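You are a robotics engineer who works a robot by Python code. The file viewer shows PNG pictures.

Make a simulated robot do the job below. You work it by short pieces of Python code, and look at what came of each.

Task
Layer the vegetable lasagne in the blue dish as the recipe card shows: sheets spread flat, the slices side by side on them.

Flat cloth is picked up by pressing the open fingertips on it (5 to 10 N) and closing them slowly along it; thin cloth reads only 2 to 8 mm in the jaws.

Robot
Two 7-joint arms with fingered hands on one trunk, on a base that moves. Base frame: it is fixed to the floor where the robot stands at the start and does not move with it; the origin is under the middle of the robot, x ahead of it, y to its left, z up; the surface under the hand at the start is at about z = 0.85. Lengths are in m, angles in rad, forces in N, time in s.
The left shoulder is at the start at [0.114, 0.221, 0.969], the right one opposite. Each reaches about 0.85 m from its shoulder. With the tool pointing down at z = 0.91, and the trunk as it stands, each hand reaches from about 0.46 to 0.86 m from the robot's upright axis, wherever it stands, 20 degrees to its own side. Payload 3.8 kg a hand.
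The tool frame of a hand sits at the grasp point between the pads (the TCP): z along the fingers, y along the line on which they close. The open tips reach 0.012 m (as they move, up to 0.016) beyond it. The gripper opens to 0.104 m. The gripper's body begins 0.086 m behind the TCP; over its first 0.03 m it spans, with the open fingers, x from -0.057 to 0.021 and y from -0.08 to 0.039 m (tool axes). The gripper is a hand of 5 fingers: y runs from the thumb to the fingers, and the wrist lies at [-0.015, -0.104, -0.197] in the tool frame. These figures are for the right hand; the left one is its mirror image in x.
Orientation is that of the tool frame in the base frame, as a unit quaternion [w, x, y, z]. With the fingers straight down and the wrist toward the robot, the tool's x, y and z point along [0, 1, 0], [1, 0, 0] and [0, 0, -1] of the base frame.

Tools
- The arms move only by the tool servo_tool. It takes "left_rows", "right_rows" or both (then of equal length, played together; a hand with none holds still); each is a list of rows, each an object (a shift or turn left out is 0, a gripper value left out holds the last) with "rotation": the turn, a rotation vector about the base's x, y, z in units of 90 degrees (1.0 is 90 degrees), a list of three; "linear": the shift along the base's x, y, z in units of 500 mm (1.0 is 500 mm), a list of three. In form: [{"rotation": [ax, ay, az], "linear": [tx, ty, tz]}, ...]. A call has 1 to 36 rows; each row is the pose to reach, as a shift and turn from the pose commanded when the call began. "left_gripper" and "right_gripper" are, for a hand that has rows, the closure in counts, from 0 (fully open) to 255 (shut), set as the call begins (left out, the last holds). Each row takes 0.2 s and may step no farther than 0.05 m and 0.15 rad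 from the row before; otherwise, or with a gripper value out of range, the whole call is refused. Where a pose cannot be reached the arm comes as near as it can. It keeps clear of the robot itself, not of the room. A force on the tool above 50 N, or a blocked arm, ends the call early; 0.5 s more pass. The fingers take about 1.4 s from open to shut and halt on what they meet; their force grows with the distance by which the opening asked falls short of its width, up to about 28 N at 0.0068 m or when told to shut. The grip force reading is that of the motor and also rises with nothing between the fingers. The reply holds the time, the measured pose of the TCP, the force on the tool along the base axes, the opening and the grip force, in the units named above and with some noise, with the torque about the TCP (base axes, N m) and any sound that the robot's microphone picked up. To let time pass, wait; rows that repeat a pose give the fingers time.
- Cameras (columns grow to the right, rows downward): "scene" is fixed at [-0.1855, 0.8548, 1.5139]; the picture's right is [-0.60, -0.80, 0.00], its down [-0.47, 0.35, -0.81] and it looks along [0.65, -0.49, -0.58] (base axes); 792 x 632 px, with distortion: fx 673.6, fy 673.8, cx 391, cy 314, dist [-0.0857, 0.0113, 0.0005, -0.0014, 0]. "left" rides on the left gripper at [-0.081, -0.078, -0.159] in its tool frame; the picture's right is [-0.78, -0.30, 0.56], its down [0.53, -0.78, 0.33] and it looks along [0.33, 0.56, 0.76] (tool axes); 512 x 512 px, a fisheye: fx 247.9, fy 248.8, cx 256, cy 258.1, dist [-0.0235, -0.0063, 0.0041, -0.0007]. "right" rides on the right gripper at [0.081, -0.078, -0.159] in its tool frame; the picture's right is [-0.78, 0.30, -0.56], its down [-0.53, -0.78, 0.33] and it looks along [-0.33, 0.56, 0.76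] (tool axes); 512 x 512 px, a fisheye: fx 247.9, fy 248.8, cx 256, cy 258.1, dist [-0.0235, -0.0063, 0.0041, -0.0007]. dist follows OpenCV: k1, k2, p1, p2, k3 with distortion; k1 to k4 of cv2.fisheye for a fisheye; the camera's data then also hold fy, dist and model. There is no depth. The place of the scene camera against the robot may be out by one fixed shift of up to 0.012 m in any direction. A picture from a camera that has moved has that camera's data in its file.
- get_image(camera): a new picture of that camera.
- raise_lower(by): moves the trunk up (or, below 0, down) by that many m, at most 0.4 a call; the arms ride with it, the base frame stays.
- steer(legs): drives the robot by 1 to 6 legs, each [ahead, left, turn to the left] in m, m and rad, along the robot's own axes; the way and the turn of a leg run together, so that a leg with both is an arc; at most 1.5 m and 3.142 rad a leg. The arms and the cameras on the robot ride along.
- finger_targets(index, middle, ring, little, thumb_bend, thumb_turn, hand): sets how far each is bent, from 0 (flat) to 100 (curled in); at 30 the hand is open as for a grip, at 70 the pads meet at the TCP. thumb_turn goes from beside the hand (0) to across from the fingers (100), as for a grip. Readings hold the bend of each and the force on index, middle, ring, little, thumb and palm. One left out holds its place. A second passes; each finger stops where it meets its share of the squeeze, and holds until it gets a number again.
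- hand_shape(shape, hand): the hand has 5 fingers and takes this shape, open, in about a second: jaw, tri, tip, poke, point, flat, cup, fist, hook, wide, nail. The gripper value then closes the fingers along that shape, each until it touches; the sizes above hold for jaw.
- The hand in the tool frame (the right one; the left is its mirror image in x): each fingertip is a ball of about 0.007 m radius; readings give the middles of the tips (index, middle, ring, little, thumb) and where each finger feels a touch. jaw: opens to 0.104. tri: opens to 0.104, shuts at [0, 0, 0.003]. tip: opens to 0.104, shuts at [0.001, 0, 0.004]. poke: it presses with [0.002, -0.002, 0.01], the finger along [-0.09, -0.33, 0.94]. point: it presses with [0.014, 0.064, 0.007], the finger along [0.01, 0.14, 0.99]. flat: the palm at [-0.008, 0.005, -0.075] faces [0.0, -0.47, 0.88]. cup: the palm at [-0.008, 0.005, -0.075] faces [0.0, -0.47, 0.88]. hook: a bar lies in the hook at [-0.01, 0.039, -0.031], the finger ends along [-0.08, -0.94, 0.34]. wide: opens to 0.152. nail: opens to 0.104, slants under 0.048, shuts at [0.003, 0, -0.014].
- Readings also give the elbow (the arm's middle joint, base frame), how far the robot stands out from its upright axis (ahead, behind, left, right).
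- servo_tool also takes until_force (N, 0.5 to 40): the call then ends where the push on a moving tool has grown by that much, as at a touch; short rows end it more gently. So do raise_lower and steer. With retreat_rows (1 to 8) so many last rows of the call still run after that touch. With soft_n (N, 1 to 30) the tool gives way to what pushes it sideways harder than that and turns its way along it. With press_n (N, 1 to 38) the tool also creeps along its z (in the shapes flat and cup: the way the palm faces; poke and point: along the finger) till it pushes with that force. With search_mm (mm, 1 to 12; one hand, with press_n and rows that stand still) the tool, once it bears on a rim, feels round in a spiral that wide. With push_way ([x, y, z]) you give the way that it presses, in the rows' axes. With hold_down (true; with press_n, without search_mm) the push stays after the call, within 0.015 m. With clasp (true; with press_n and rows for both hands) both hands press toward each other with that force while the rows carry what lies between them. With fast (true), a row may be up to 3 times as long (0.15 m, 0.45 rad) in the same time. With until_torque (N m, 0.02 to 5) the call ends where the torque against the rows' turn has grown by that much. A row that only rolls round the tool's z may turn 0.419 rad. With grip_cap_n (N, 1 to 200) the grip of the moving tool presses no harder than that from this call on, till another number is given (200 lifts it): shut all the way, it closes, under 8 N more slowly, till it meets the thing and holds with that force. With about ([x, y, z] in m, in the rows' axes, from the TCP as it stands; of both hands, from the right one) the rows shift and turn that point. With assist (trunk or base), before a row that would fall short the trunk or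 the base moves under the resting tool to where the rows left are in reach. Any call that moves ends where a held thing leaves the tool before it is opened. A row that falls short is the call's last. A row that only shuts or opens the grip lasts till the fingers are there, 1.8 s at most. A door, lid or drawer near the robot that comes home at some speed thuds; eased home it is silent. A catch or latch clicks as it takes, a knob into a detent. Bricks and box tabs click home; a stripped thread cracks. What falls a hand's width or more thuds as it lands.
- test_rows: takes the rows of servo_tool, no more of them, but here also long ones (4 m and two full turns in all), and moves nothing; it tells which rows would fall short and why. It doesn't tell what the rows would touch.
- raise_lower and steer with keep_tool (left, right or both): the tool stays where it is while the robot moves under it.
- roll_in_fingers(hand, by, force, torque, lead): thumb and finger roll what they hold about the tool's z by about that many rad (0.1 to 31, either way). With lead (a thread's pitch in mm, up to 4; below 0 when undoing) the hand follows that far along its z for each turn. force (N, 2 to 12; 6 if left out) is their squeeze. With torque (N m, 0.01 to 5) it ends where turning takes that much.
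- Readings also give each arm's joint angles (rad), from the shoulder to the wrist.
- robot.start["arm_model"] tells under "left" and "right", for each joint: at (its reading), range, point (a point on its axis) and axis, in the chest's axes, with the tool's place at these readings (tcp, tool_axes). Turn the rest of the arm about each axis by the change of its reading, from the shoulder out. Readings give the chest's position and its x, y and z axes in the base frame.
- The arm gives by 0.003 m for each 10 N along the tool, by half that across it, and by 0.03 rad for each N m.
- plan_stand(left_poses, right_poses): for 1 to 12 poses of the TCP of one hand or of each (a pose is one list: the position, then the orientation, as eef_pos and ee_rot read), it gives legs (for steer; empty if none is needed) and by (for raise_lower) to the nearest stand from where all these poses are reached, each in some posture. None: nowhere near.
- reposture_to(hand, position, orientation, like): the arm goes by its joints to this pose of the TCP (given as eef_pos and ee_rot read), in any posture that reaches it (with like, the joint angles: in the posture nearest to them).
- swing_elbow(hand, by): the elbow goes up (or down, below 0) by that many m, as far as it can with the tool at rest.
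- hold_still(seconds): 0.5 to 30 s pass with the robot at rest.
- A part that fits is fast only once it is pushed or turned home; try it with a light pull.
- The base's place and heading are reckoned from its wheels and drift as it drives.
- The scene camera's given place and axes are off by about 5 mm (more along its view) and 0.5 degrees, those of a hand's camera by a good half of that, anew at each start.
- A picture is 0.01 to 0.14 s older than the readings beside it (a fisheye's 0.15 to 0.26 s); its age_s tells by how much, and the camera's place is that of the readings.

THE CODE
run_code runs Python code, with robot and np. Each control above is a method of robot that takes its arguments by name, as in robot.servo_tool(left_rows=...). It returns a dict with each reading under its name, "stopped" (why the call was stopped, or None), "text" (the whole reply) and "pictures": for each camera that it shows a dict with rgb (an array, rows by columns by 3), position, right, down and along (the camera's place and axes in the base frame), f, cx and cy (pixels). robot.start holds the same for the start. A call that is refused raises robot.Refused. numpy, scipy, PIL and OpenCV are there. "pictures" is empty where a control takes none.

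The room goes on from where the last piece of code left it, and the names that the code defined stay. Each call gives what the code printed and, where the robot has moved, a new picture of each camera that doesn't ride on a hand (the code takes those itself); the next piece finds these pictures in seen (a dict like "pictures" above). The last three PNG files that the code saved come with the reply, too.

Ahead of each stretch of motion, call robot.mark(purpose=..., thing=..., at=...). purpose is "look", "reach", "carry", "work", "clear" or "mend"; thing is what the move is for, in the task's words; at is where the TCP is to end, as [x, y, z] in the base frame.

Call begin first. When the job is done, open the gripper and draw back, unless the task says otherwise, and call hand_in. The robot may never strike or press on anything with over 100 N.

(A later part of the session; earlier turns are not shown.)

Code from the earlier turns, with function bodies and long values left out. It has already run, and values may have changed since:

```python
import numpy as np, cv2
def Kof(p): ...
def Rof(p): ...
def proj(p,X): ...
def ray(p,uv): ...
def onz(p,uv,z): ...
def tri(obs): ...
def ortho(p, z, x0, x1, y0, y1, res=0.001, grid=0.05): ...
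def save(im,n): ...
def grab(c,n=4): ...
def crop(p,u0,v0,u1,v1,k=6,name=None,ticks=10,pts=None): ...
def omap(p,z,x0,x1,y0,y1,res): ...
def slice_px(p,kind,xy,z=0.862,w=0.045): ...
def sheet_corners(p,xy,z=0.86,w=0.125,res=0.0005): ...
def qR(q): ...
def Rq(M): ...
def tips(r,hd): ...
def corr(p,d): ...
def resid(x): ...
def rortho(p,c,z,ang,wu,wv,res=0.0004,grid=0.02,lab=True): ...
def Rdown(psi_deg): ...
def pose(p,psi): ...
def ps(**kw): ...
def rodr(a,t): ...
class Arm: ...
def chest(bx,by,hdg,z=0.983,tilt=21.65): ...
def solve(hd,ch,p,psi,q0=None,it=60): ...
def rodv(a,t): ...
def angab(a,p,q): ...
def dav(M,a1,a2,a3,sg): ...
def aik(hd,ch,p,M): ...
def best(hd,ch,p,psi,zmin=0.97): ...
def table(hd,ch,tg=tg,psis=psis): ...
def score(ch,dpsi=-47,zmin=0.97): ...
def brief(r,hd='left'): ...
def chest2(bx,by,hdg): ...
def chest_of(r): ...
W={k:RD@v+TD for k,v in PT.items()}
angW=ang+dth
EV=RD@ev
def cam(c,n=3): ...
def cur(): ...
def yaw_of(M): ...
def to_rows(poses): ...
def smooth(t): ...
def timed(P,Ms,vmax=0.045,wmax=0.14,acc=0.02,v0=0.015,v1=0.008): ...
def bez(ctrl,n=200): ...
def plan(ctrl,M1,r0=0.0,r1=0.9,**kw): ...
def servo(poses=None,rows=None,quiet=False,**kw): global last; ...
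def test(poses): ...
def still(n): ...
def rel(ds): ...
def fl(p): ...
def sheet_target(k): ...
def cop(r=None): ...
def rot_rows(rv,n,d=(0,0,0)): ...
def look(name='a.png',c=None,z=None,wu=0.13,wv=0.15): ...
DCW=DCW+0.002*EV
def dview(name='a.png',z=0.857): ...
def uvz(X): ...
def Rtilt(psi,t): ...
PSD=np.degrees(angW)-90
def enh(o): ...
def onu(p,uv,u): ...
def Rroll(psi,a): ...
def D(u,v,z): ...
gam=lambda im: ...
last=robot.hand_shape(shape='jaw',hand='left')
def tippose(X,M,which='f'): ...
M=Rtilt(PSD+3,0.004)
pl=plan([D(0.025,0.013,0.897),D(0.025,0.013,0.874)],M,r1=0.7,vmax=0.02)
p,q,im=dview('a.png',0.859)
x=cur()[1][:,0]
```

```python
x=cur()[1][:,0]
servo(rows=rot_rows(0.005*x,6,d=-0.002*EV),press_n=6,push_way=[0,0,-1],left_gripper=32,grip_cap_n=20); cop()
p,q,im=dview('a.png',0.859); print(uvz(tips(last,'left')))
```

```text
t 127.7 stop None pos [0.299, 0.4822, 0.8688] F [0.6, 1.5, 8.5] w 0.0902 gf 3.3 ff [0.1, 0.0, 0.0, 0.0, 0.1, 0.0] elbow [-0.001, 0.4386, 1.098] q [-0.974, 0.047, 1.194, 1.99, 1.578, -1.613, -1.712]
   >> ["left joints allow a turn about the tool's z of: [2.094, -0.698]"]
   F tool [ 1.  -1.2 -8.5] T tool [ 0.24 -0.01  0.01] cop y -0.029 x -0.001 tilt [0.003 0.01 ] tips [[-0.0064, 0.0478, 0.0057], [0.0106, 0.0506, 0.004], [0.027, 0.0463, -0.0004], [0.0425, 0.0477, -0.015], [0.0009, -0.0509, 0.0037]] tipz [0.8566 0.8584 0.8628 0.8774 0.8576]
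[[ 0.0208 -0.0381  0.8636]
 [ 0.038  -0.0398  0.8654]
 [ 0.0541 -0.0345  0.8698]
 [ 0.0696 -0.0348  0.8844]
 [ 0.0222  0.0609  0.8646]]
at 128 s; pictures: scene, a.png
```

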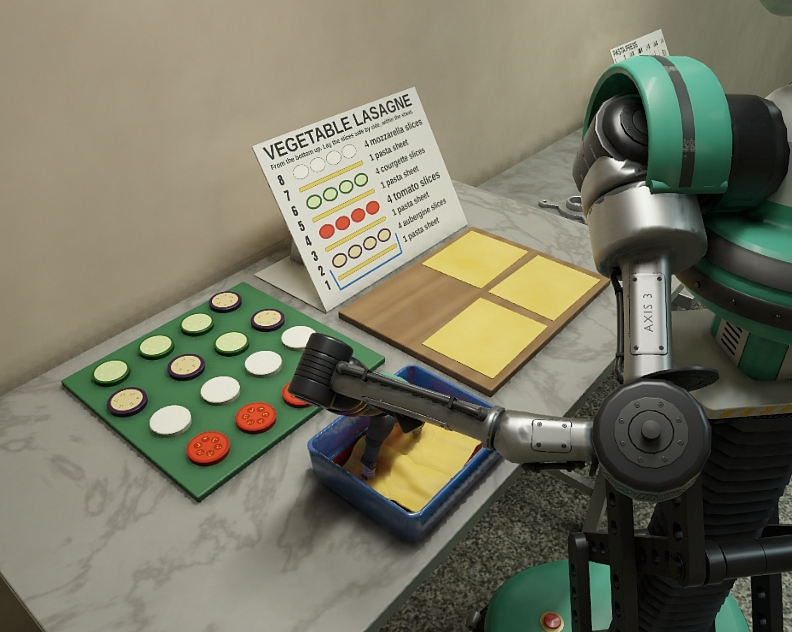

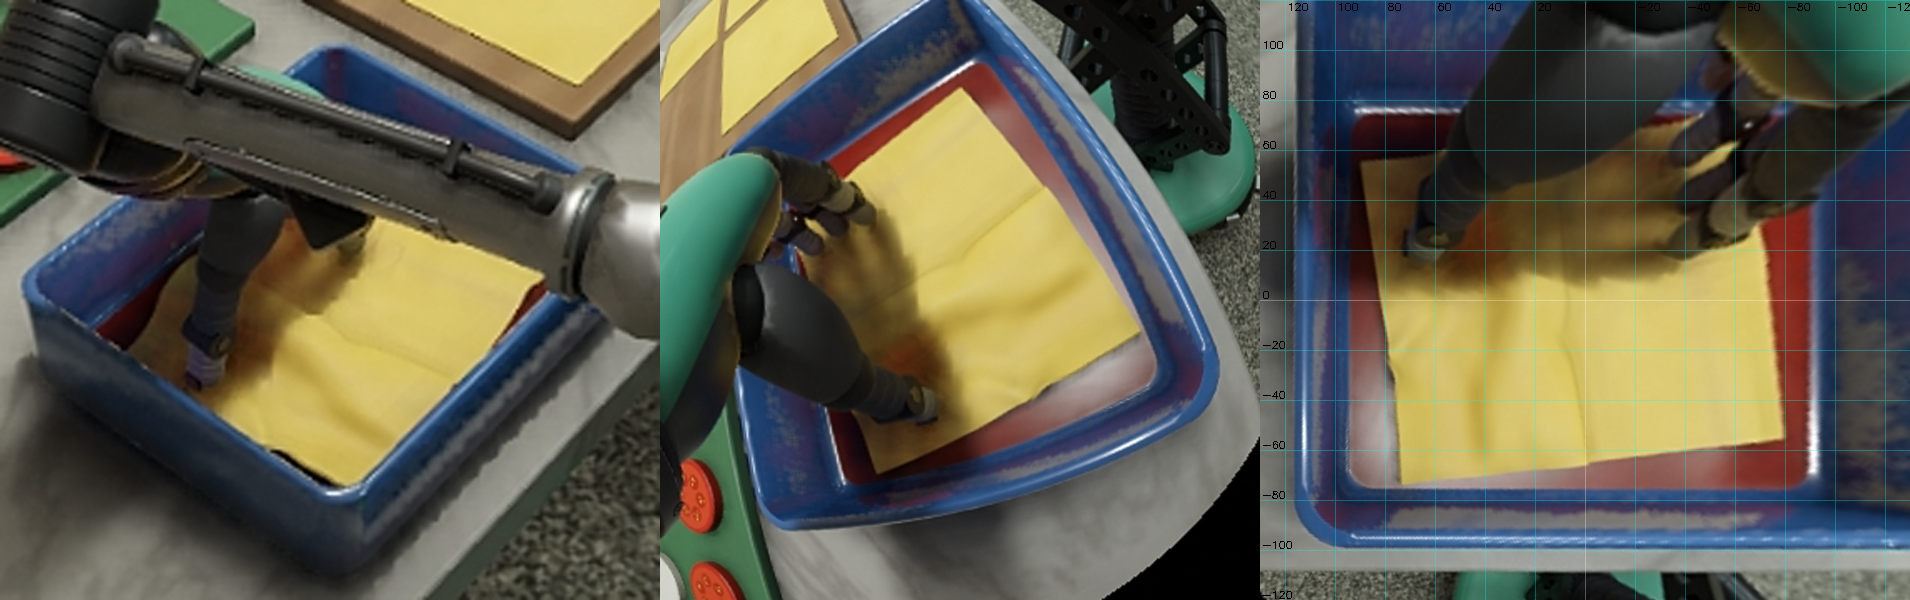

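```python
x=cur()[1][:,0]
rows=[{'linear':fl(-0.007*EV*f/0.5),'rotation':fl(0.003*x/(np.pi/2))} for f in (0.5,1,1,1,1,1)]
servo(rows=rows,press_n=6,push_way=[0,0,-1],left_gripper=5); cop()
p,q,im=dview('a.png',0.859); print(uvz(tips(last,'left')))
```

```text
t 129.6 stop None pos [0.3011, 0.4774, 0.8671] F [-0.6, 1.6, 5.1] w 0.0933 gf 0.0 ff [0.0, 0.0, 0.0, 0.0, 0.1, 0.0] elbow [-0.0072, 0.4325, 1.0933] q [-0.969, 0.042, 1.182, 2.004, 1.573, -1.607, -1.7]
   >> ["left joints allow a turn about the tool's z of: [2.094, -0.698]"]
   F tool [-0.1 -1.6 -5.1] T tool [-0.22  0.05  0.01] cop y 0.043 x 0.010 tilt [-0.001  0.018] tips [[-0.0059, 0.0571, 0.0031], [0.0109, 0.0586, 0.0045], [0.0281, 0.0583, 0.0002], [0.0425, 0.0532, -0.0173], [-0.0005, -0.0589, 0.0019]] tipz [0.858  0.8567 0.8609 0.8783 0.8571]
[[ 0.0228 -0.0525  0.865 ]
 [ 0.0396 -0.053   0.8637]
 [ 0.0568 -0.0516  0.8679]
 [ 0.0708 -0.0454  0.8853]
 [ 0.0214  0.0637  0.8641]]
at 130 s; pictures: scene, a.png
```

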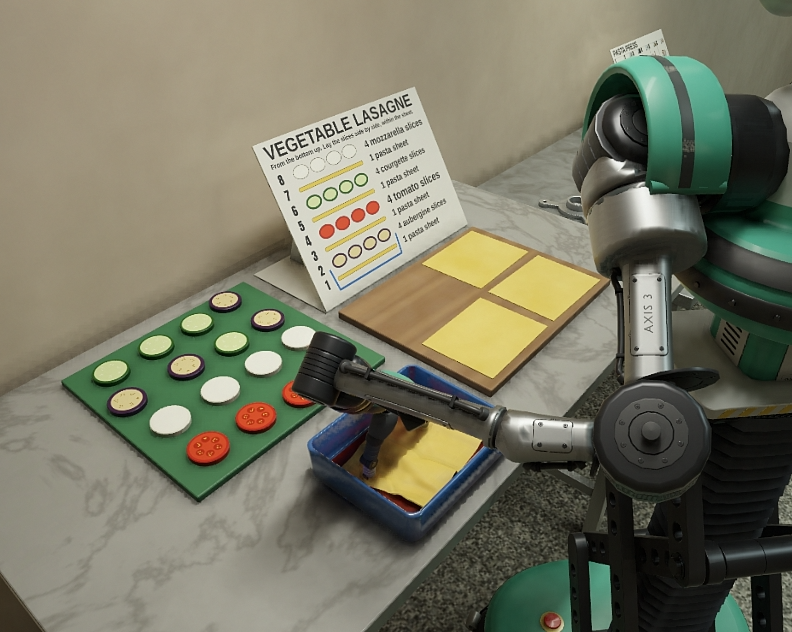

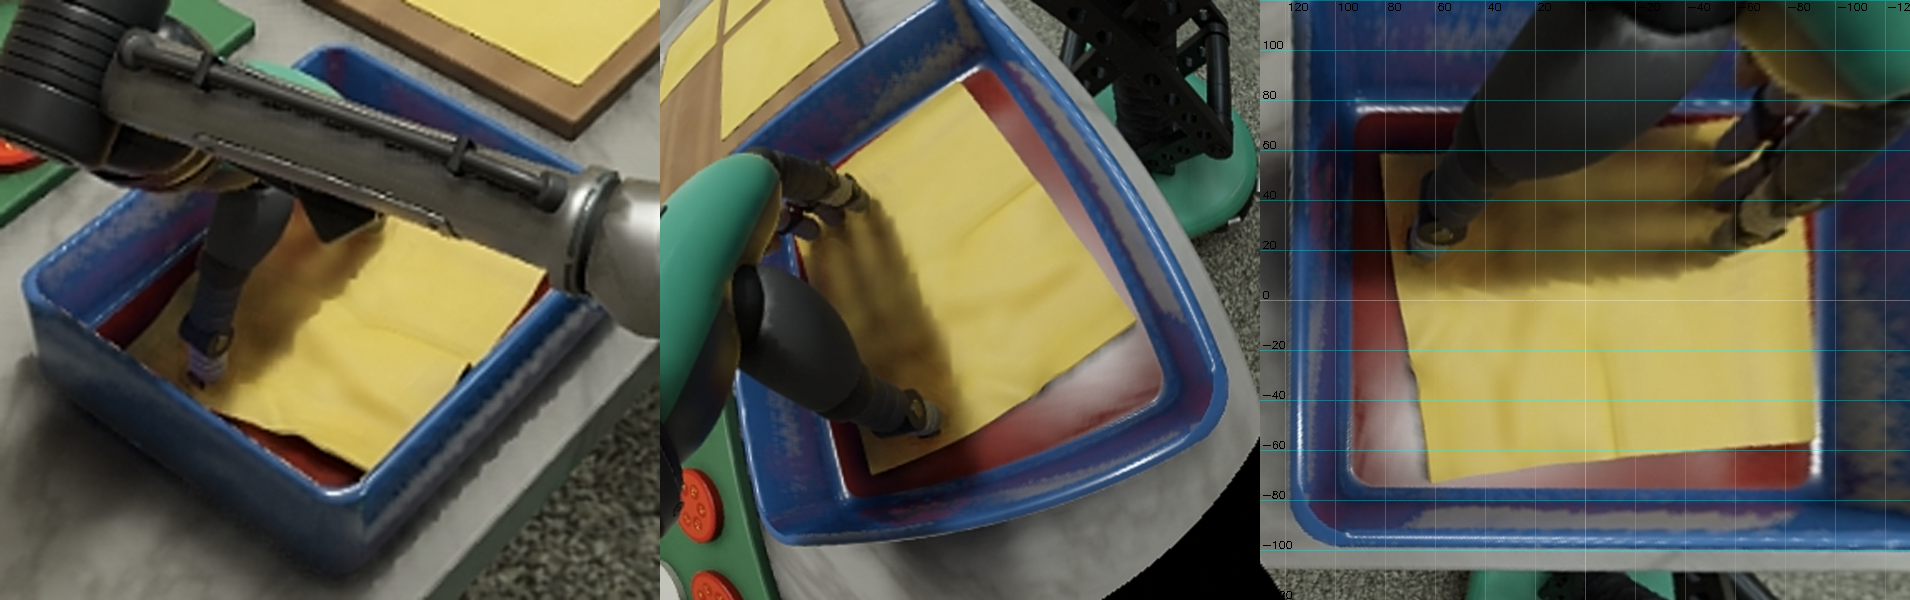

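```python
ch=chest_of(last)
for k in ['A1','A2','A3','A4','T1','T2','T3','T4','C1','C2','C3','C4','M1','M2','M3','M4']:
    print(k,W[k].round(4),[(ps,round(float(best('left',ch,np.r_[W[k][:2],0.875],ps)[0]),2)) for ps in (-62,-47,-32,-17,0,15,30,45)])
def hop(p1,M1,H,r0=0.08,r1=0.88,h0=None,h1=None,**kw):
    p0,_=cur(); p1=np.array(p1,float)
    up=lambda p,z: np.r_[p[:2],z]
    return plan([up(p0,h0 or H),up(p0,H),up(p1,H),up(p1,h1 or H),p1],M1,r0=r0,r1=r1,**kw)
def handpts(hs=0.042,shape='tri',disc=False):
    P=[]
    xs=[-0.009,0.009] if shape=='tri' else [-0.006,0.011,0.028,0.043]
    for x in xs:
        z0=0.004 if x<0.04 else -0.013
        for f in np.linspace(0,1,6): P.append([x,hs+(0.052-hs)*min(1,2*f) if hs<0.052 else hs,z0-0.05*f,0.007+0.003*f])
    for f in np.linspace(0,1,6): P.append([0,-(hs+(0.052-hs)*f if hs<0.052 else hs),0.003-0.05*f,0.007+0.006*f])
    if shape=='tri':
        P+= [[0.028,0,-0.024,0.01],[0.028,0.015,-0.045,0.01],[0.044,0,-0.036,0.01],[0.045,0.015,-0.055,0.011]]
    if disc:
        for a in np.linspace(0,2*np.pi,12,endpoint=False): P.append([0.0245*np.cos(a),0.0245*np.sin(a),0.009,0.003])
    return np.array(P)
def rimclear(pl,HP,n=6):
    p0,M0=cur(); seq=[(p0,M0)]+list(pl); out=[]
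    for (a,A),(b,B) in zip(seq[:-1],seq[1:]):
        m=9
        for f in np.linspace(0,1,n):
            X=(a+HP[:,:3]@A.T)*(1-f)+(b+HP[:,:3]@B.T)*f; U=uvz(X)
            du=np.abs(U[:,0])-0.087; dv=np.abs(U[:,1])-0.105
            sd=np.where((du>0)&(dv>0),np.hypot(du,dv),np.maximum(du,dv)); dz=np.maximum(U[:,2]-0.901,0)
            m=min(m,(np.hypot(sd,dz)-0.003-HP[:,3]).min())
        out.append(m)
    return np.round(out,3)
pl=hop(np.r_[W['A1'][:2],0.915],Rdown(-35),0.965,h1=0.95)
print(rimclear(pl,handpts(0.058,'jaw'))); test(pl); print(np.round([p[2] for p,M in pl],3))
```

```text
A1 [0.6504 0.4742 0.8707] [(-62, 0.95), (-47, 0.86), (-32, 0.83), (-17, 0.86), (0, 0.86), (15, 0.81), (30, 0.79), (45, 0.81)]
A2 [0.6177 0.632  0.8708] [(-62, -1.0), (-47, 0.48), (-32, 0.82), (-17, 0.79), (0, 0.85), (15, 0.88), (30, 0.87), (45, 0.82)]
A3 [0.5961 0.7315 0.8707] [(-62, -1.0), (-47, -1.0), (-32, -1.0), (-17, -1.0), (0, 0.72), (15, 0.92), (30, 0.93), (45, 0.93)]
A4 [0.7421 0.507  0.8707] [(-62, -1.0), (-47, -1.0), (-32, 0.69), (-17, 0.93), (0, 1.08), (15, 1.05), (30, 1.07), (45, 1.1)]
T1 [0.4914 0.4484 0.8705] [(-62, 0.53), (-47, 0.58), (-32, 0.51), (-17, 0.42), (0, 0.33), (15, 0.27), (30, 0.24), (45, 0.24)]
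T2 [0.4616 0.5211 0.8706] [(-62, 0.55), (-47, 0.56), (-32, 0.58), (-17, 0.55), (0, 0.45), (15, 0.37), (30, 0.32), (45, 0.29)]
T3 [0.4555 0.5981 0.8707] [(-62, 0.65), (-47, 0.61), (-32, 0.65), (-17, 0.66), (0, 0.63), (15, 0.59), (30, 0.51), (45, 0.47)]
T4 [0.442  0.6757 0.8707] [(-62, 0.64), (-47, 0.74), (-32, 0.74), (-17, 0.69), (0, 0.69), (15, 0.66), (30, 0.64), (45, 0.65)]
C1 [0.6288 0.5503 0.8707] [(-62, 0.8), (-47, 0.86), (-32, 0.78), (-17, 0.81), (0, 0.84), (15, 0.86), (30, 0.82), (45, 0.74)]
C2 [0.7103 0.5731 0.8707] [(-62, -1.0), (-47, -1.0), (-32, 0.52), (-17, 0.83), (0, 1.01), (15, 1.0), (30, 0.97), (45, 0.95)]
C3 [0.6934 0.6503 0.8707] [(-62, -1.0), (-47, -1.0), (-32, -1.0), (-17, -1.0), (0, 0.72), (15, 0.9), (30, 0.99), (45, 0.98)]
C4 [0.6742 0.7293 0.8707] [(-62, -1.0), (-47, -1.0), (-32, -1.0), (-17, -1.0), (0, -1.0), (15, 0.32), (30, 0.62), (45, 0.71)]
M1 [0.5758 0.4578 0.8706] [(-62, 0.72), (-47, 0.67), (-32, 0.72), (-17, 0.67), (0, 0.58), (15, 0.52), (30, 0.5), (45, 0.51)]
M2 [0.5529 0.5341 0.8706] [(-62, 0.71), (-47, 0.64), (-32, 0.66), (-17, 0.71), (0, 0.7), (15, 0.62), (30, 0.58), (45, 0.57)]
M3 [0.5364 0.6133 0.8707] [(-62, 0.82), (-47, 0.74), (-32, 0.66), (-17, 0.69), (0, 0.74), (15, 0.74), (30, 0.72), (45, 0.71)]
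M4 [0.5206 0.6961 0.8707] [(-62, -1.0), (-47, 0.53), (-32, 0.84), (-17, 0.77), (0, 0.74), (15, 0.79), (30, 0.8), (45, 0.79)]
[0.004 0.005 0.017 0.033 0.041 0.063 0.091 0.124 0.158 0.191 0.216 0.229]
12 every row is in reach
left fingertips at the last pose, as now bent (base frame): [[0.694, 0.435, 0.91], [0.705, 0.448, 0.909], [0.714, 0.462, 0.913], [0.72, 0.477, 0.93], [0.606, 0.505, 0.912]]
[0.89  0.927 0.947 0.954 0.957 0.958 0.957 0.954 0.949 0.941 0.927 0.915]
at 132 s; pictures: scene
```

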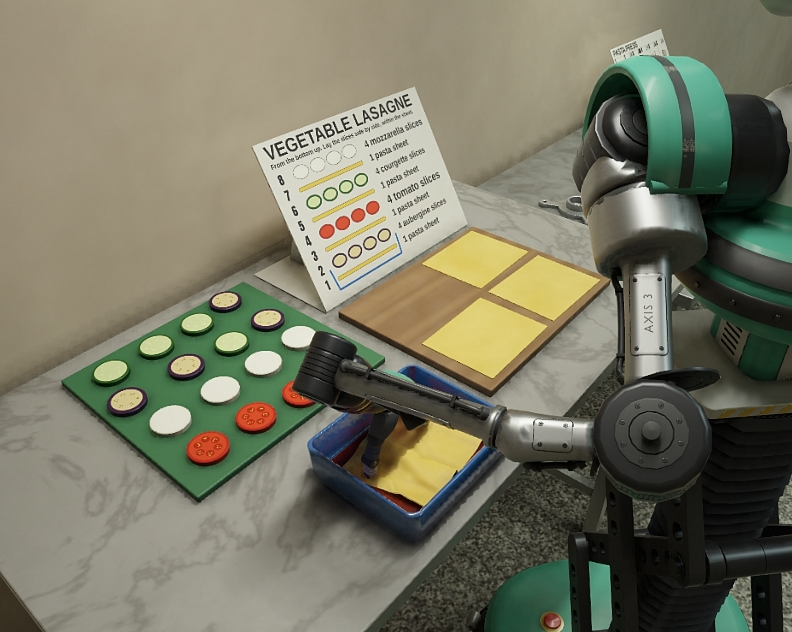

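```python
robot.mark(purpose='reach',thing='aubergine slice',at=fl(np.r_[W['A1'][:2],0.876]))
pl=hop(np.r_[W['A1'][:2],0.915],Rdown(-35),0.97,h1=0.95,v0=0.006,r0=0.12)
print(rimclear(pl,handpts(0.058,'jaw')))
servo(pl)
last=robot.hand_shape(shape='tri',hand='left'); print(last['left_fingertips'],last['left_bend'])
p=look('a.png',W['A1'],0.8705,0.1,0.12); q=cam('scene',4)
save(np.hstack([crop(q,300,350,520,550,4,ticks=0),crop(q,150,220,370,420,4,ticks=0)]),'b.png')
for k in ['A1','A4','M1','M2','C1','T1']:
    r=slice_px(p,k[0],W[k][:2],z=0.8705)
    print(k,None if r is None else ((r[1]-W[k]).round(4),round(r[2],4)))
```

```text
[0.004 0.004 0.016 0.033 0.042 0.061 0.088 0.12  0.155 0.189 0.216 0.229]
t 134.8 stop None pos [0.6518, 0.4737, 0.914] F [-0.4, -1.2, 0.6] w 0.0939 gf 0.1 ff [0.1, 0.0, 0.0, 0.0, 0.1, 0.0] elbow [0.2528, 0.4994, 1.0924] q [-0.403, 0.84, 0.824, 1.435, 1.304, -1.201, -0.737]
   >> ["left joints allow a turn about the tool's z of: [1.222, -2.443]"]
[[-0.0088, 0.0584, 0.0027], [0.0092, 0.0592, 0.0043], [0.0251, -0.0077, -0.0504], [0.0357, -0.0104, -0.0567], [0.0003, -0.0594, 0.0013]] [30.0, 30.0, 92.0, 92.0, 33.0, 97.0]
A1 (array([ 0.0005, -0.0006, -0.0002]), np.float64(0.0447))
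A4 (array([-0.0041,  0.0123, -0.0002]), np.float64(0.0723))
M1 (array([ 0.0005, -0.0004, -0.0001]), np.float64(0.055))
M2 (array([ 0.0006, -0.0007, -0.0001]), np.float64(0.0552))
C1 (array([-0.0031,  0.0003, -0.0002]), np.float64(0.0455))
T1 (array([ 0.001 , -0.0003,  0.    ]), np.float64(0.0543))
at 136 s; pictures: scene, a.png, b.png
```

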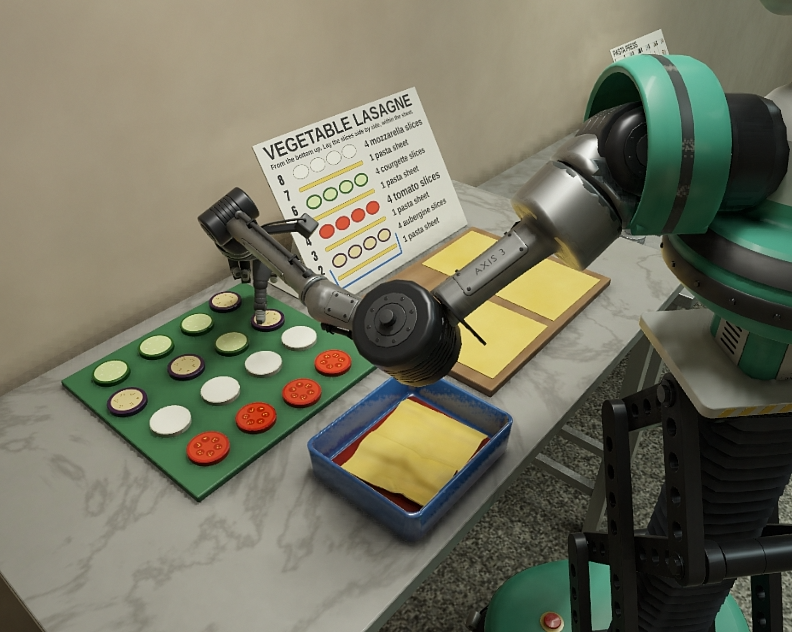

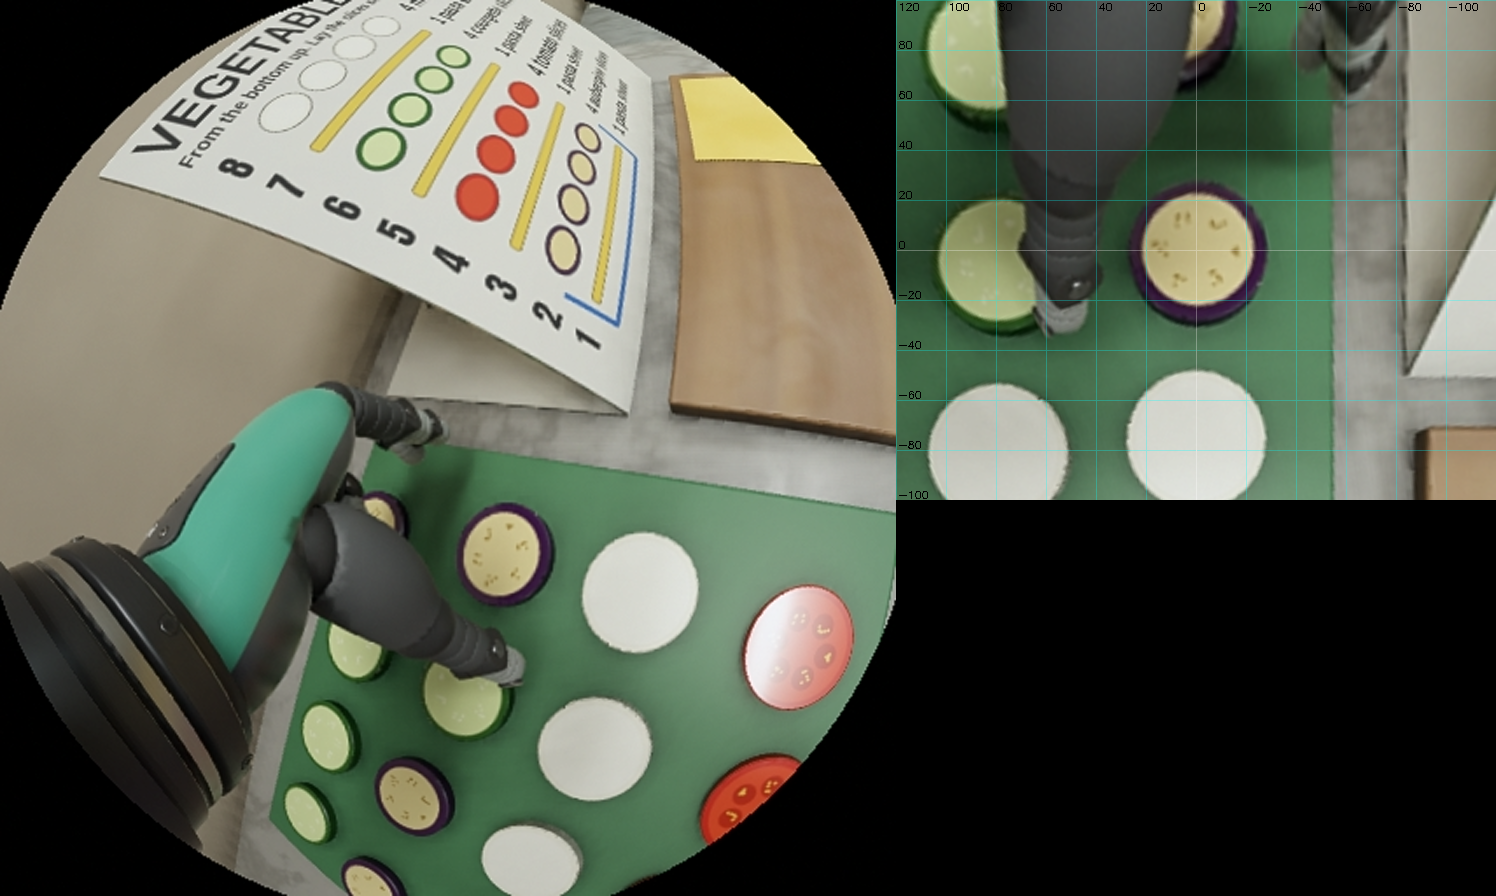

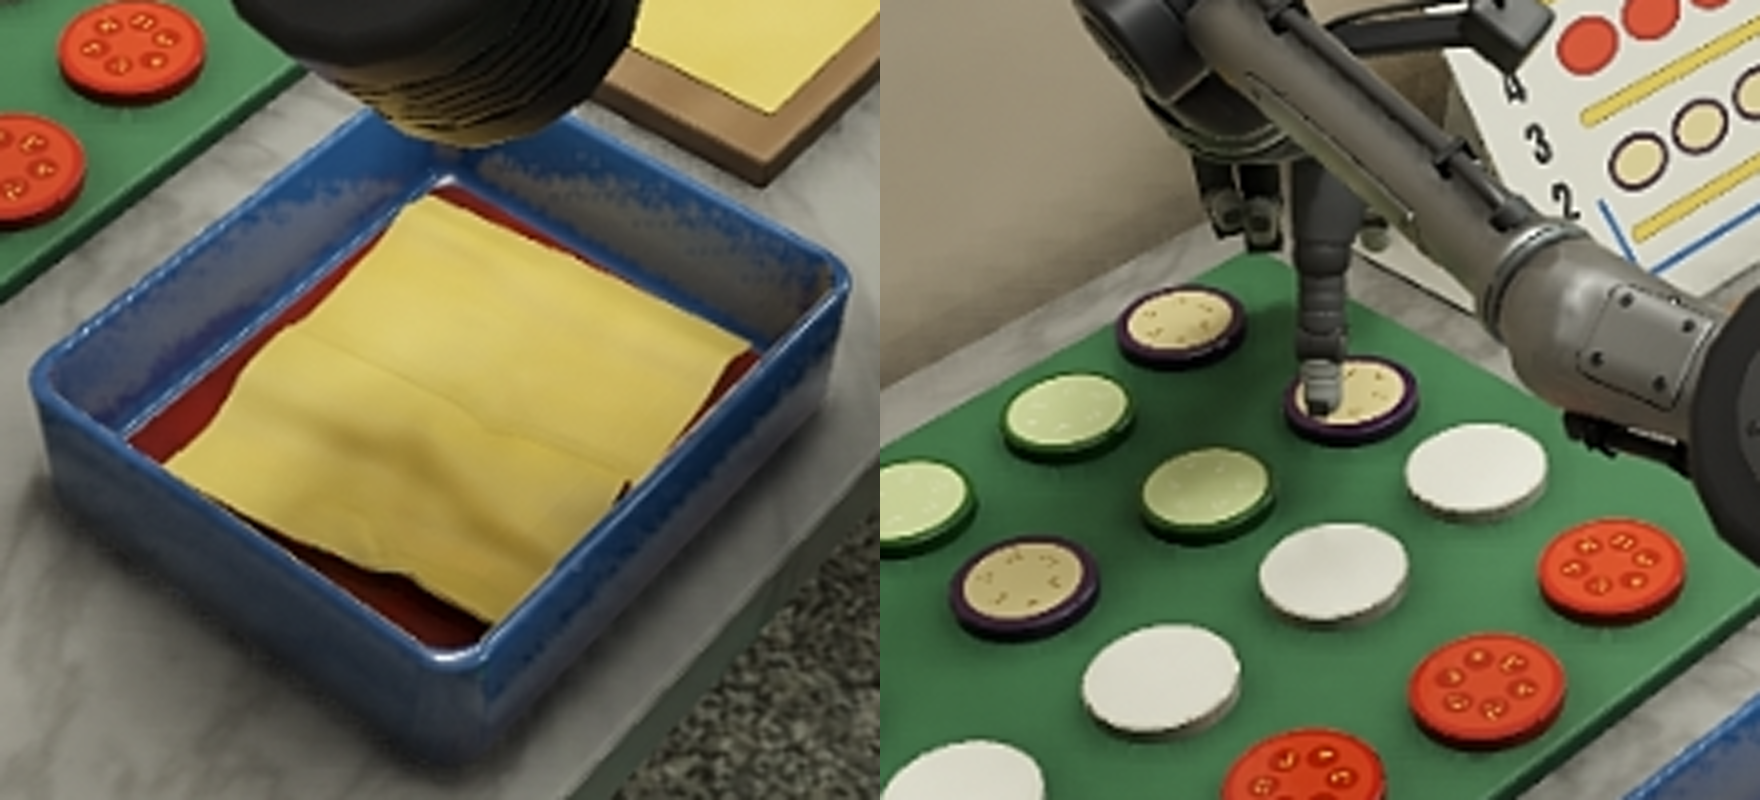

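```python
c=W['A1']+np.array([0.0005,-0.0005,0])
M=Rtilt(-35,0.008)
servo(plan([np.r_[c[:2],0.9],np.r_[c[:2],0.879]],M,vmax=0.015,v0=0.008,v1=0.004),left_gripper=80)
servo(rows=rel([(0,0,-0.002*i) for i in range(1,6)]),until_force=1.5); cop()
p=look('a.png',W['A1'],0.8705,0.1,0.12)
```

```text
t 136.9 stop None pos [0.65, 0.4737, 0.8795] F [-0.3, 0.0, 0.5] w 0.0717 gf 0.0 ff [0.0, 0.1, 0.1, 0.0, 0.0, 0.0] elbow [0.2467, 0.4922, 1.0815] q [-0.389, 0.801, 0.771, 1.384, 1.319, -1.121, -0.806]
   >> ["left joints allow a turn about the tool's z of: [1.222, -3.491]"]
t 138.3 stop stopped in row 4 (left hand): the force on the tool changed by as much as was asked; the commanded pose now lies on the row's line, as far along as the tool got pos [0.6504, 0.4737, 0.8738] F [0.2, 0.1, 1.6] w 0.0721 gf 0.1 ff [0.0, 0.1, 0.0, 0.1, 0.8, 0.0] elbow [0.2461, 0.4914, 1.0814] q [-0.38, 0.799, 0.759, 1.37, 1.318, -1.114, -0.813]
   >> ["left joints allow a turn about the tool's z of: [1.047, -3.491]", "stopped in row 4 (left hand): the force on the tool changed by as much as was asked; the commanded pose now lies on the row's line, as far along as the tool got"]
   F tool [ 0.2  0.1 -1.6] T tool [ 0.05 -0.03  0.01] cop y -0.034 x -0.017 tilt [-0.003  0.01 ] tips [[-0.0084, 0.0431, 0.0039], [0.0092, 0.0431, 0.0037], [0.025, -0.007, -0.0552], [0.0365, -0.0084, -0.0617], [-0.0005, -0.0442, 0.003]] tipz [0.8633 0.8635 0.9219 0.9283 0.8634]
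at 138 s; pictures: scene, a.png
```

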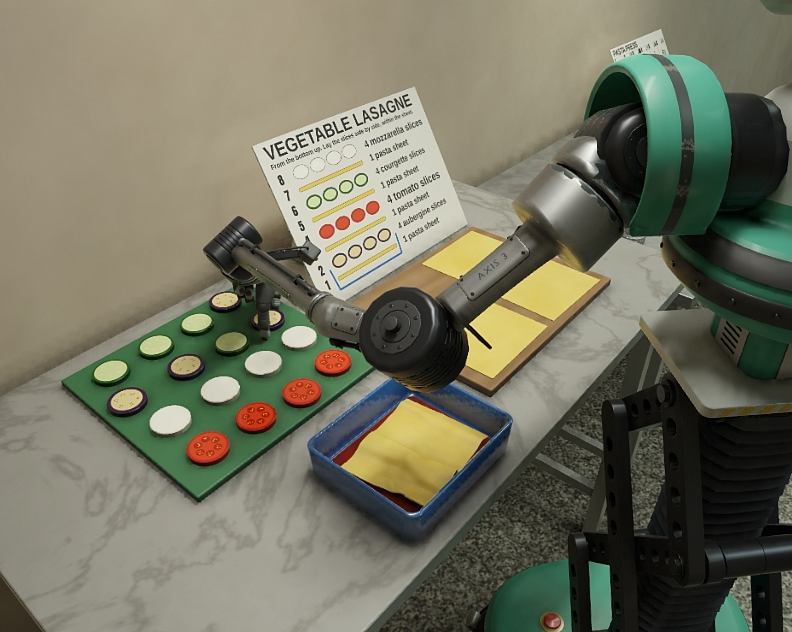

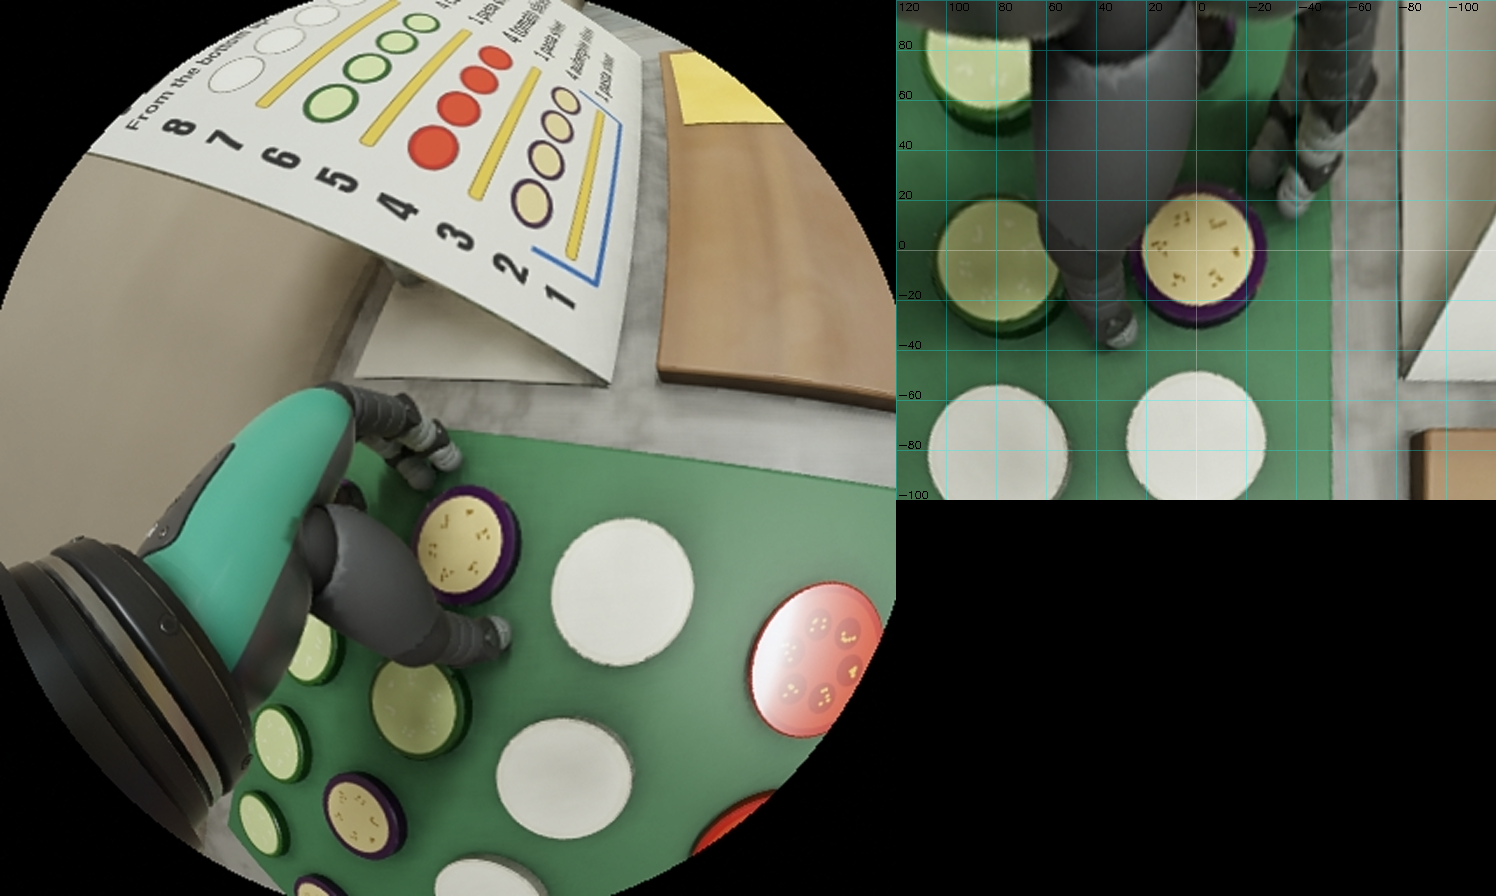

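```python
servo(rows=rel([(0,0,0.001)]*2),left_gripper=255,grip_cap_n=5); cop()
p=look('a.png',W['A1'],0.8705,0.1,0.12)
```

```text
t 139.2 stop None pos [0.6499, 0.4732, 0.8745] F [-0.1, 0.7, 0.6] w 0.0533 gf 0.1 ff [0.0, 0.6, 0.1, 0.0, 0.5, 0.1] elbow [0.2482, 0.492, 1.0802] q [-0.38, 0.799, 0.763, 1.372, 1.318, -1.115, -0.813]
   >> ["left joints allow a turn about the tool's z of: [1.222, -3.491]"]
   F tool [ 0.5 -0.5 -0.6] T tool [-0.01 -0.02  0.02]  tilt [-0.002  0.012] tips [[-0.0088, 0.0327, 0.004], [0.0089, 0.032, 0.0038], [0.025, -0.007, -0.0552], [0.0365, -0.0084, -0.0617], [0.0003, -0.0349, 0.0029]] tipz [0.8639 0.8641 0.9226 0.929  0.8642]
at 139 s; pictures: scene, a.png
```

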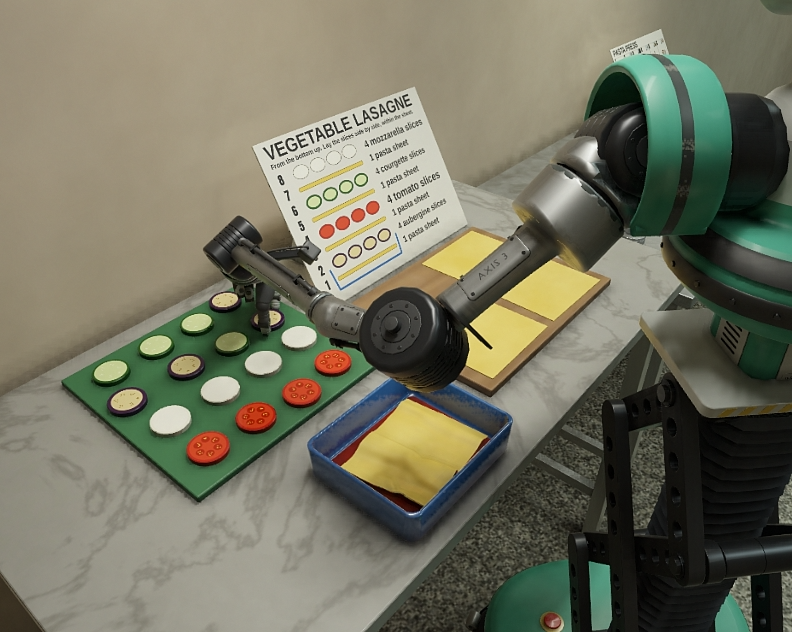

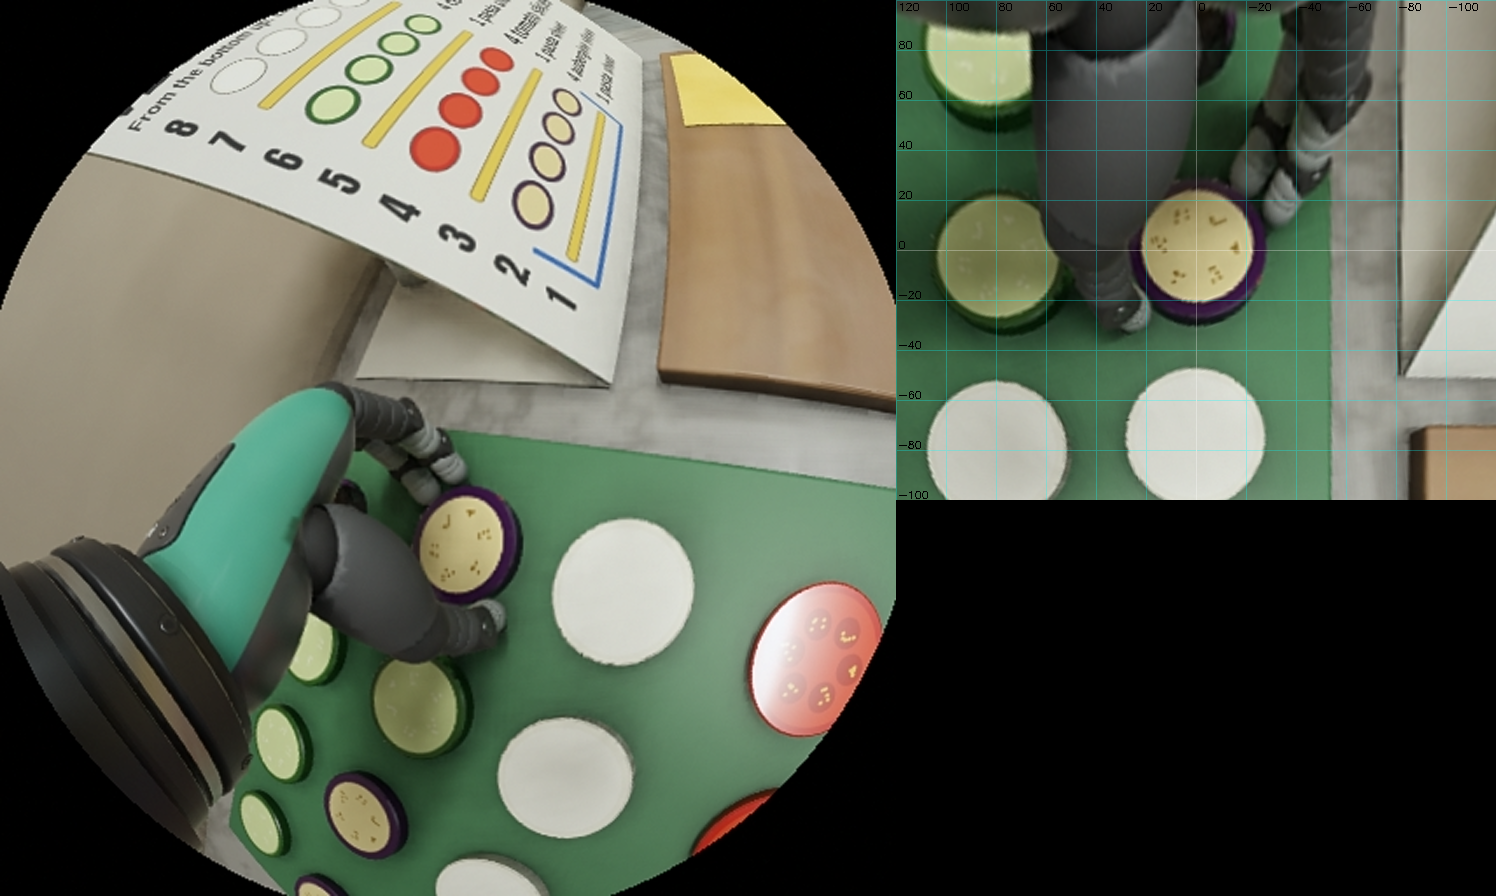

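```python
servo(rows=still(1)); cop()
q=cam('scene',4)
for n,uv,z in [('n-v',(487.5,436.2),0.859),('f-v',(406.2,398.7),0.862),('f+v',(340,466.2),0.865),('n+v',(422.5,506.2),0.86)]: print(n,uvz(onz(q,uv,z)))
save(rortho(q,DCW,0.861,angW,0.12,0.13),'a.png')
```

```text
t 140.0 stop None pos [0.65, 0.4733, 0.8744] F [-0.5, 0.3, -1.3] w 0.048 gf 5.0 ff [1.5, 2.2, 0.0, 0.0, 3.9, 0.0] elbow [0.2482, 0.492, 1.0802] q [-0.38, 0.799, 0.763, 1.372, 1.318, -1.115, -0.813]
   >> ["left joints allow a turn about the tool's z of: [1.222, -3.491]"]
   F tool [-0.  -0.6  1.3] T tool [ 0.   -0.03 -0.02] cop y 0.004 x 0.021 tilt [-0.002  0.012] tips [[-0.0096, 0.0298, 0.0032], [0.0091, 0.0293, 0.0044], [0.0249, -0.0077, -0.0589], [0.0363, -0.0085, -0.0651], [-0.0008, -0.0329, 0.0026]] tipz [0.8646 0.8633 0.9262 0.9323 0.8644]
n-v [[-0.0574 -0.0947  0.859 ]]
f-v [[ 0.0719 -0.0792  0.862 ]]
f+v [[0.0546 0.0758 0.865 ]]
n+v [[-0.0627  0.0547  0.86  ]]
at 140 s; pictures: scene, a.png
```

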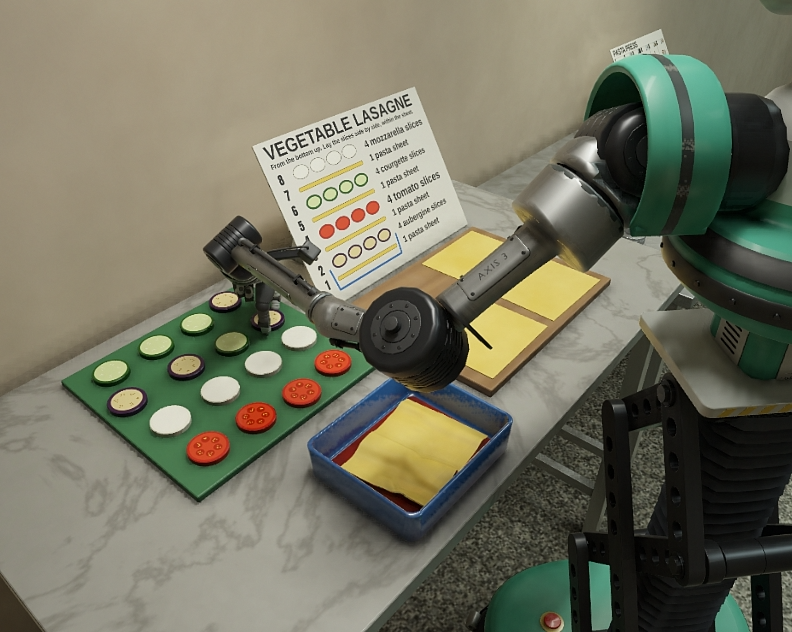

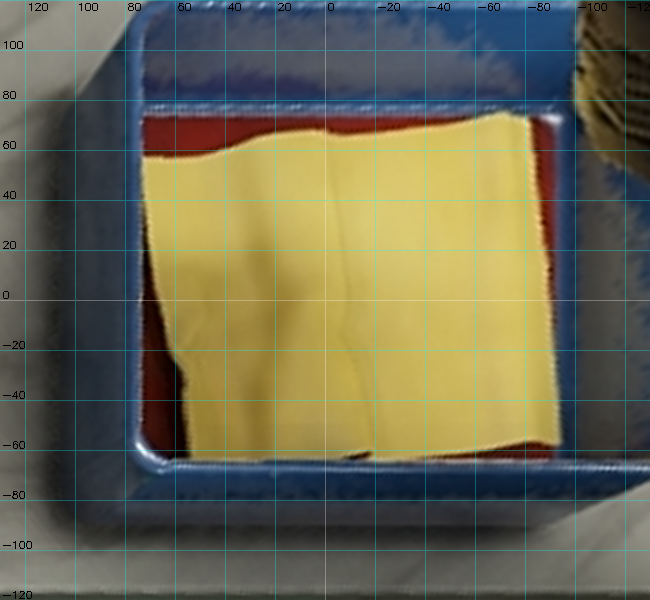

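```python
def spots(cu,cv,yaw,du=0.031,dv=0.036):
    a=np.radians(yaw); e1=np.array([np.cos(a),np.sin(a)]); e2=np.array([-e1[1],e1[0]]); c=np.array([cu,cv])
    return {'n+':c-du*e1+dv*e2,'n-':c-du*e1-dv*e2,'f+':c+du*e1+dv*e2,'f-':c+du*e1-dv*e2}
SP=spots(0.0,-0.008,5.5); ch=chest_of(last)
for k,s in SP.items():
    print(k,s.round(4),[(ps,[round(float(best('left',ch,D(*s,z),ps)[0]),2) for z in (0.87,0.91,0.95)]) for ps in (-55,-47,-40,-32)])
def tipclear(k,psi,others,hs=0.041):
    M=Rdown(psi); T=np.array([[-0.009,hs,0],[0.009,hs,0],[0,-hs,0]])@M.T+D(*SP[k],0)
    return min([np.linalg.norm(T-D(*SP[o],0),axis=1).min()-0.0345 for o in others]+[9])
order=['n+','n-','f+','f-']
for i,k in enumerate(order): print(k,[round(tipclear(k,ps,order[:i]),4) for ps in (-55,-47,-40,-32)])
pl=hop(D(*SP['n+'],0.884),Rtilt(-47,0.01),0.965,h0=0.94,h1=0.955,v0=0.006)
print(rimclear(pl,handpts(0.032,disc=True))); test(pl); print(np.round([p[2] for p,M in pl],3))
```

```text
n+ [-0.0343  0.0249] [(-55, [0.42, 0.34, 0.28]), (-47, [0.39, 0.31, 0.25]), (-40, [0.37, 0.29, 0.22]), (-32, [0.33, 0.25, 0.19])]
n- [-0.0274 -0.0468] [(-55, [0.21, 0.12, 0.05]), (-47, [0.19, 0.1, 0.03]), (-40, [0.16, 0.07, -0.0]), (-32, [0.13, 0.04, -0.04])]
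f+ [0.0274 0.0308] [(-55, [0.51, 0.43, 0.38]), (-47, [0.48, 0.4, 0.34]), (-40, [0.44, 0.37, 0.3]), (-32, [0.4, 0.32, 0.26])]
f- [ 0.0343 -0.0409] [(-55, [0.31, 0.23, 0.16]), (-47, [0.28, 0.19, 0.13]), (-40, [0.25, 0.16, 0.09]), (-32, [0.21, 0.12, 0.05])]
n+ [9, 9, 9, 9]
n- [np.float64(0.0003), np.float64(0.0043), np.float64(0.0084), np.float64(0.0137)]
f+ [np.float64(0.0292), np.float64(0.0238), np.float64(0.0189), np.float64(0.0132)]
f- [np.float64(0.0003), np.float64(0.0043), np.float64(0.0084), np.float64(0.0132)]
[0.227 0.222 0.194 0.16  0.123 0.086 0.053 0.038 0.036 0.035 0.044 0.027
 0.022 0.018]
14 every row is in reach
left fingertips at the last pose, as now bent (base frame): [[0.253, 0.455, 0.881], [0.266, 0.467, 0.881], [0.252, 0.506, 0.943], [0.259, 0.514, 0.95], [0.216, 0.507, 0.881]]
[0.889 0.918 0.936 0.945 0.95  0.953 0.954 0.954 0.952 0.946 0.936 0.916
 0.896 0.884]
at 140 s; pictures: scene
```

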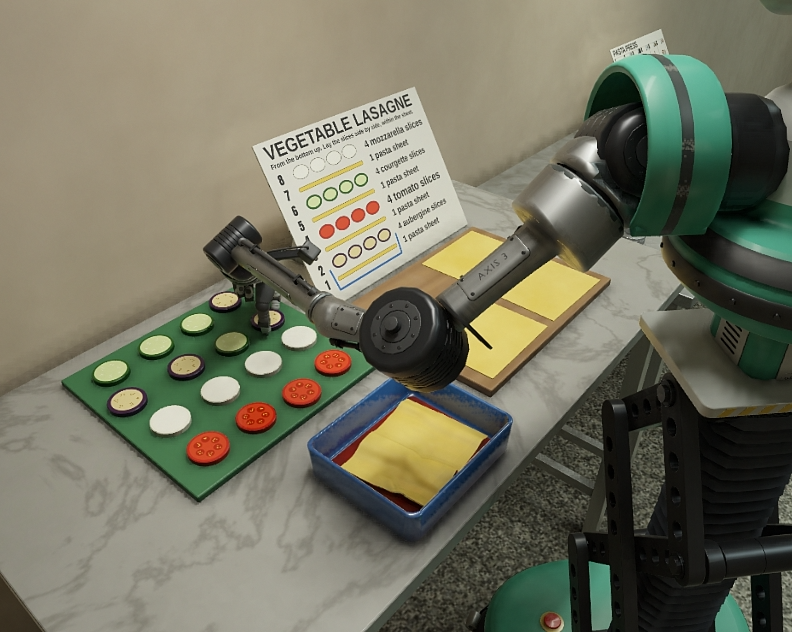

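```python
robot.mark(purpose='carry',thing='aubergine slice',at=fl(D(*SP['n+'],0.870)))
pl=hop(D(*SP['n+'],0.878),Rtilt(-45,0.01),0.96,h0=0.935,h1=0.955,v0=0.003,acc=0.016,v1=0.005)
print(rimclear(pl,handpts(0.032,disc=True)))
servo(pl); cop()
p,q,im=dview('a.png',0.872)
```

```text
[0.227 0.225 0.201 0.168 0.132 0.094 0.058 0.035 0.033 0.031 0.037 0.035
 0.024 0.018 0.015]
t 143.5 stop None pos [0.2377, 0.4838, 0.8778] F [-0.1, -0.4, 0.3] w 0.0465 gf 5.3 ff [1.8, 2.1, 0.0, 0.0, 4.0, 0.0] elbow [-0.0755, 0.3662, 1.1455] q [-1.155, -0.284, 1.197, 2.138, 1.667, -1.316, -1.529]
   >> ["left joints allow a turn about the tool's z of: [2.094, -0.175]"]
   F tool [-0.4  0.2 -0.3] T tool [ 0.02  0.02 -0.02]  tilt [-0.006  0.008] tips [[-0.0092, 0.0293, 0.0045], [0.0091, 0.0293, 0.0044], [0.0253, -0.0052, -0.0643], [0.0374, -0.0053, -0.0686], [-0.0008, -0.0329, 0.0026]] tipz [0.8666 0.8666 0.9349 0.9391 0.8679]
at 144 s; pictures: scene, a.png
```

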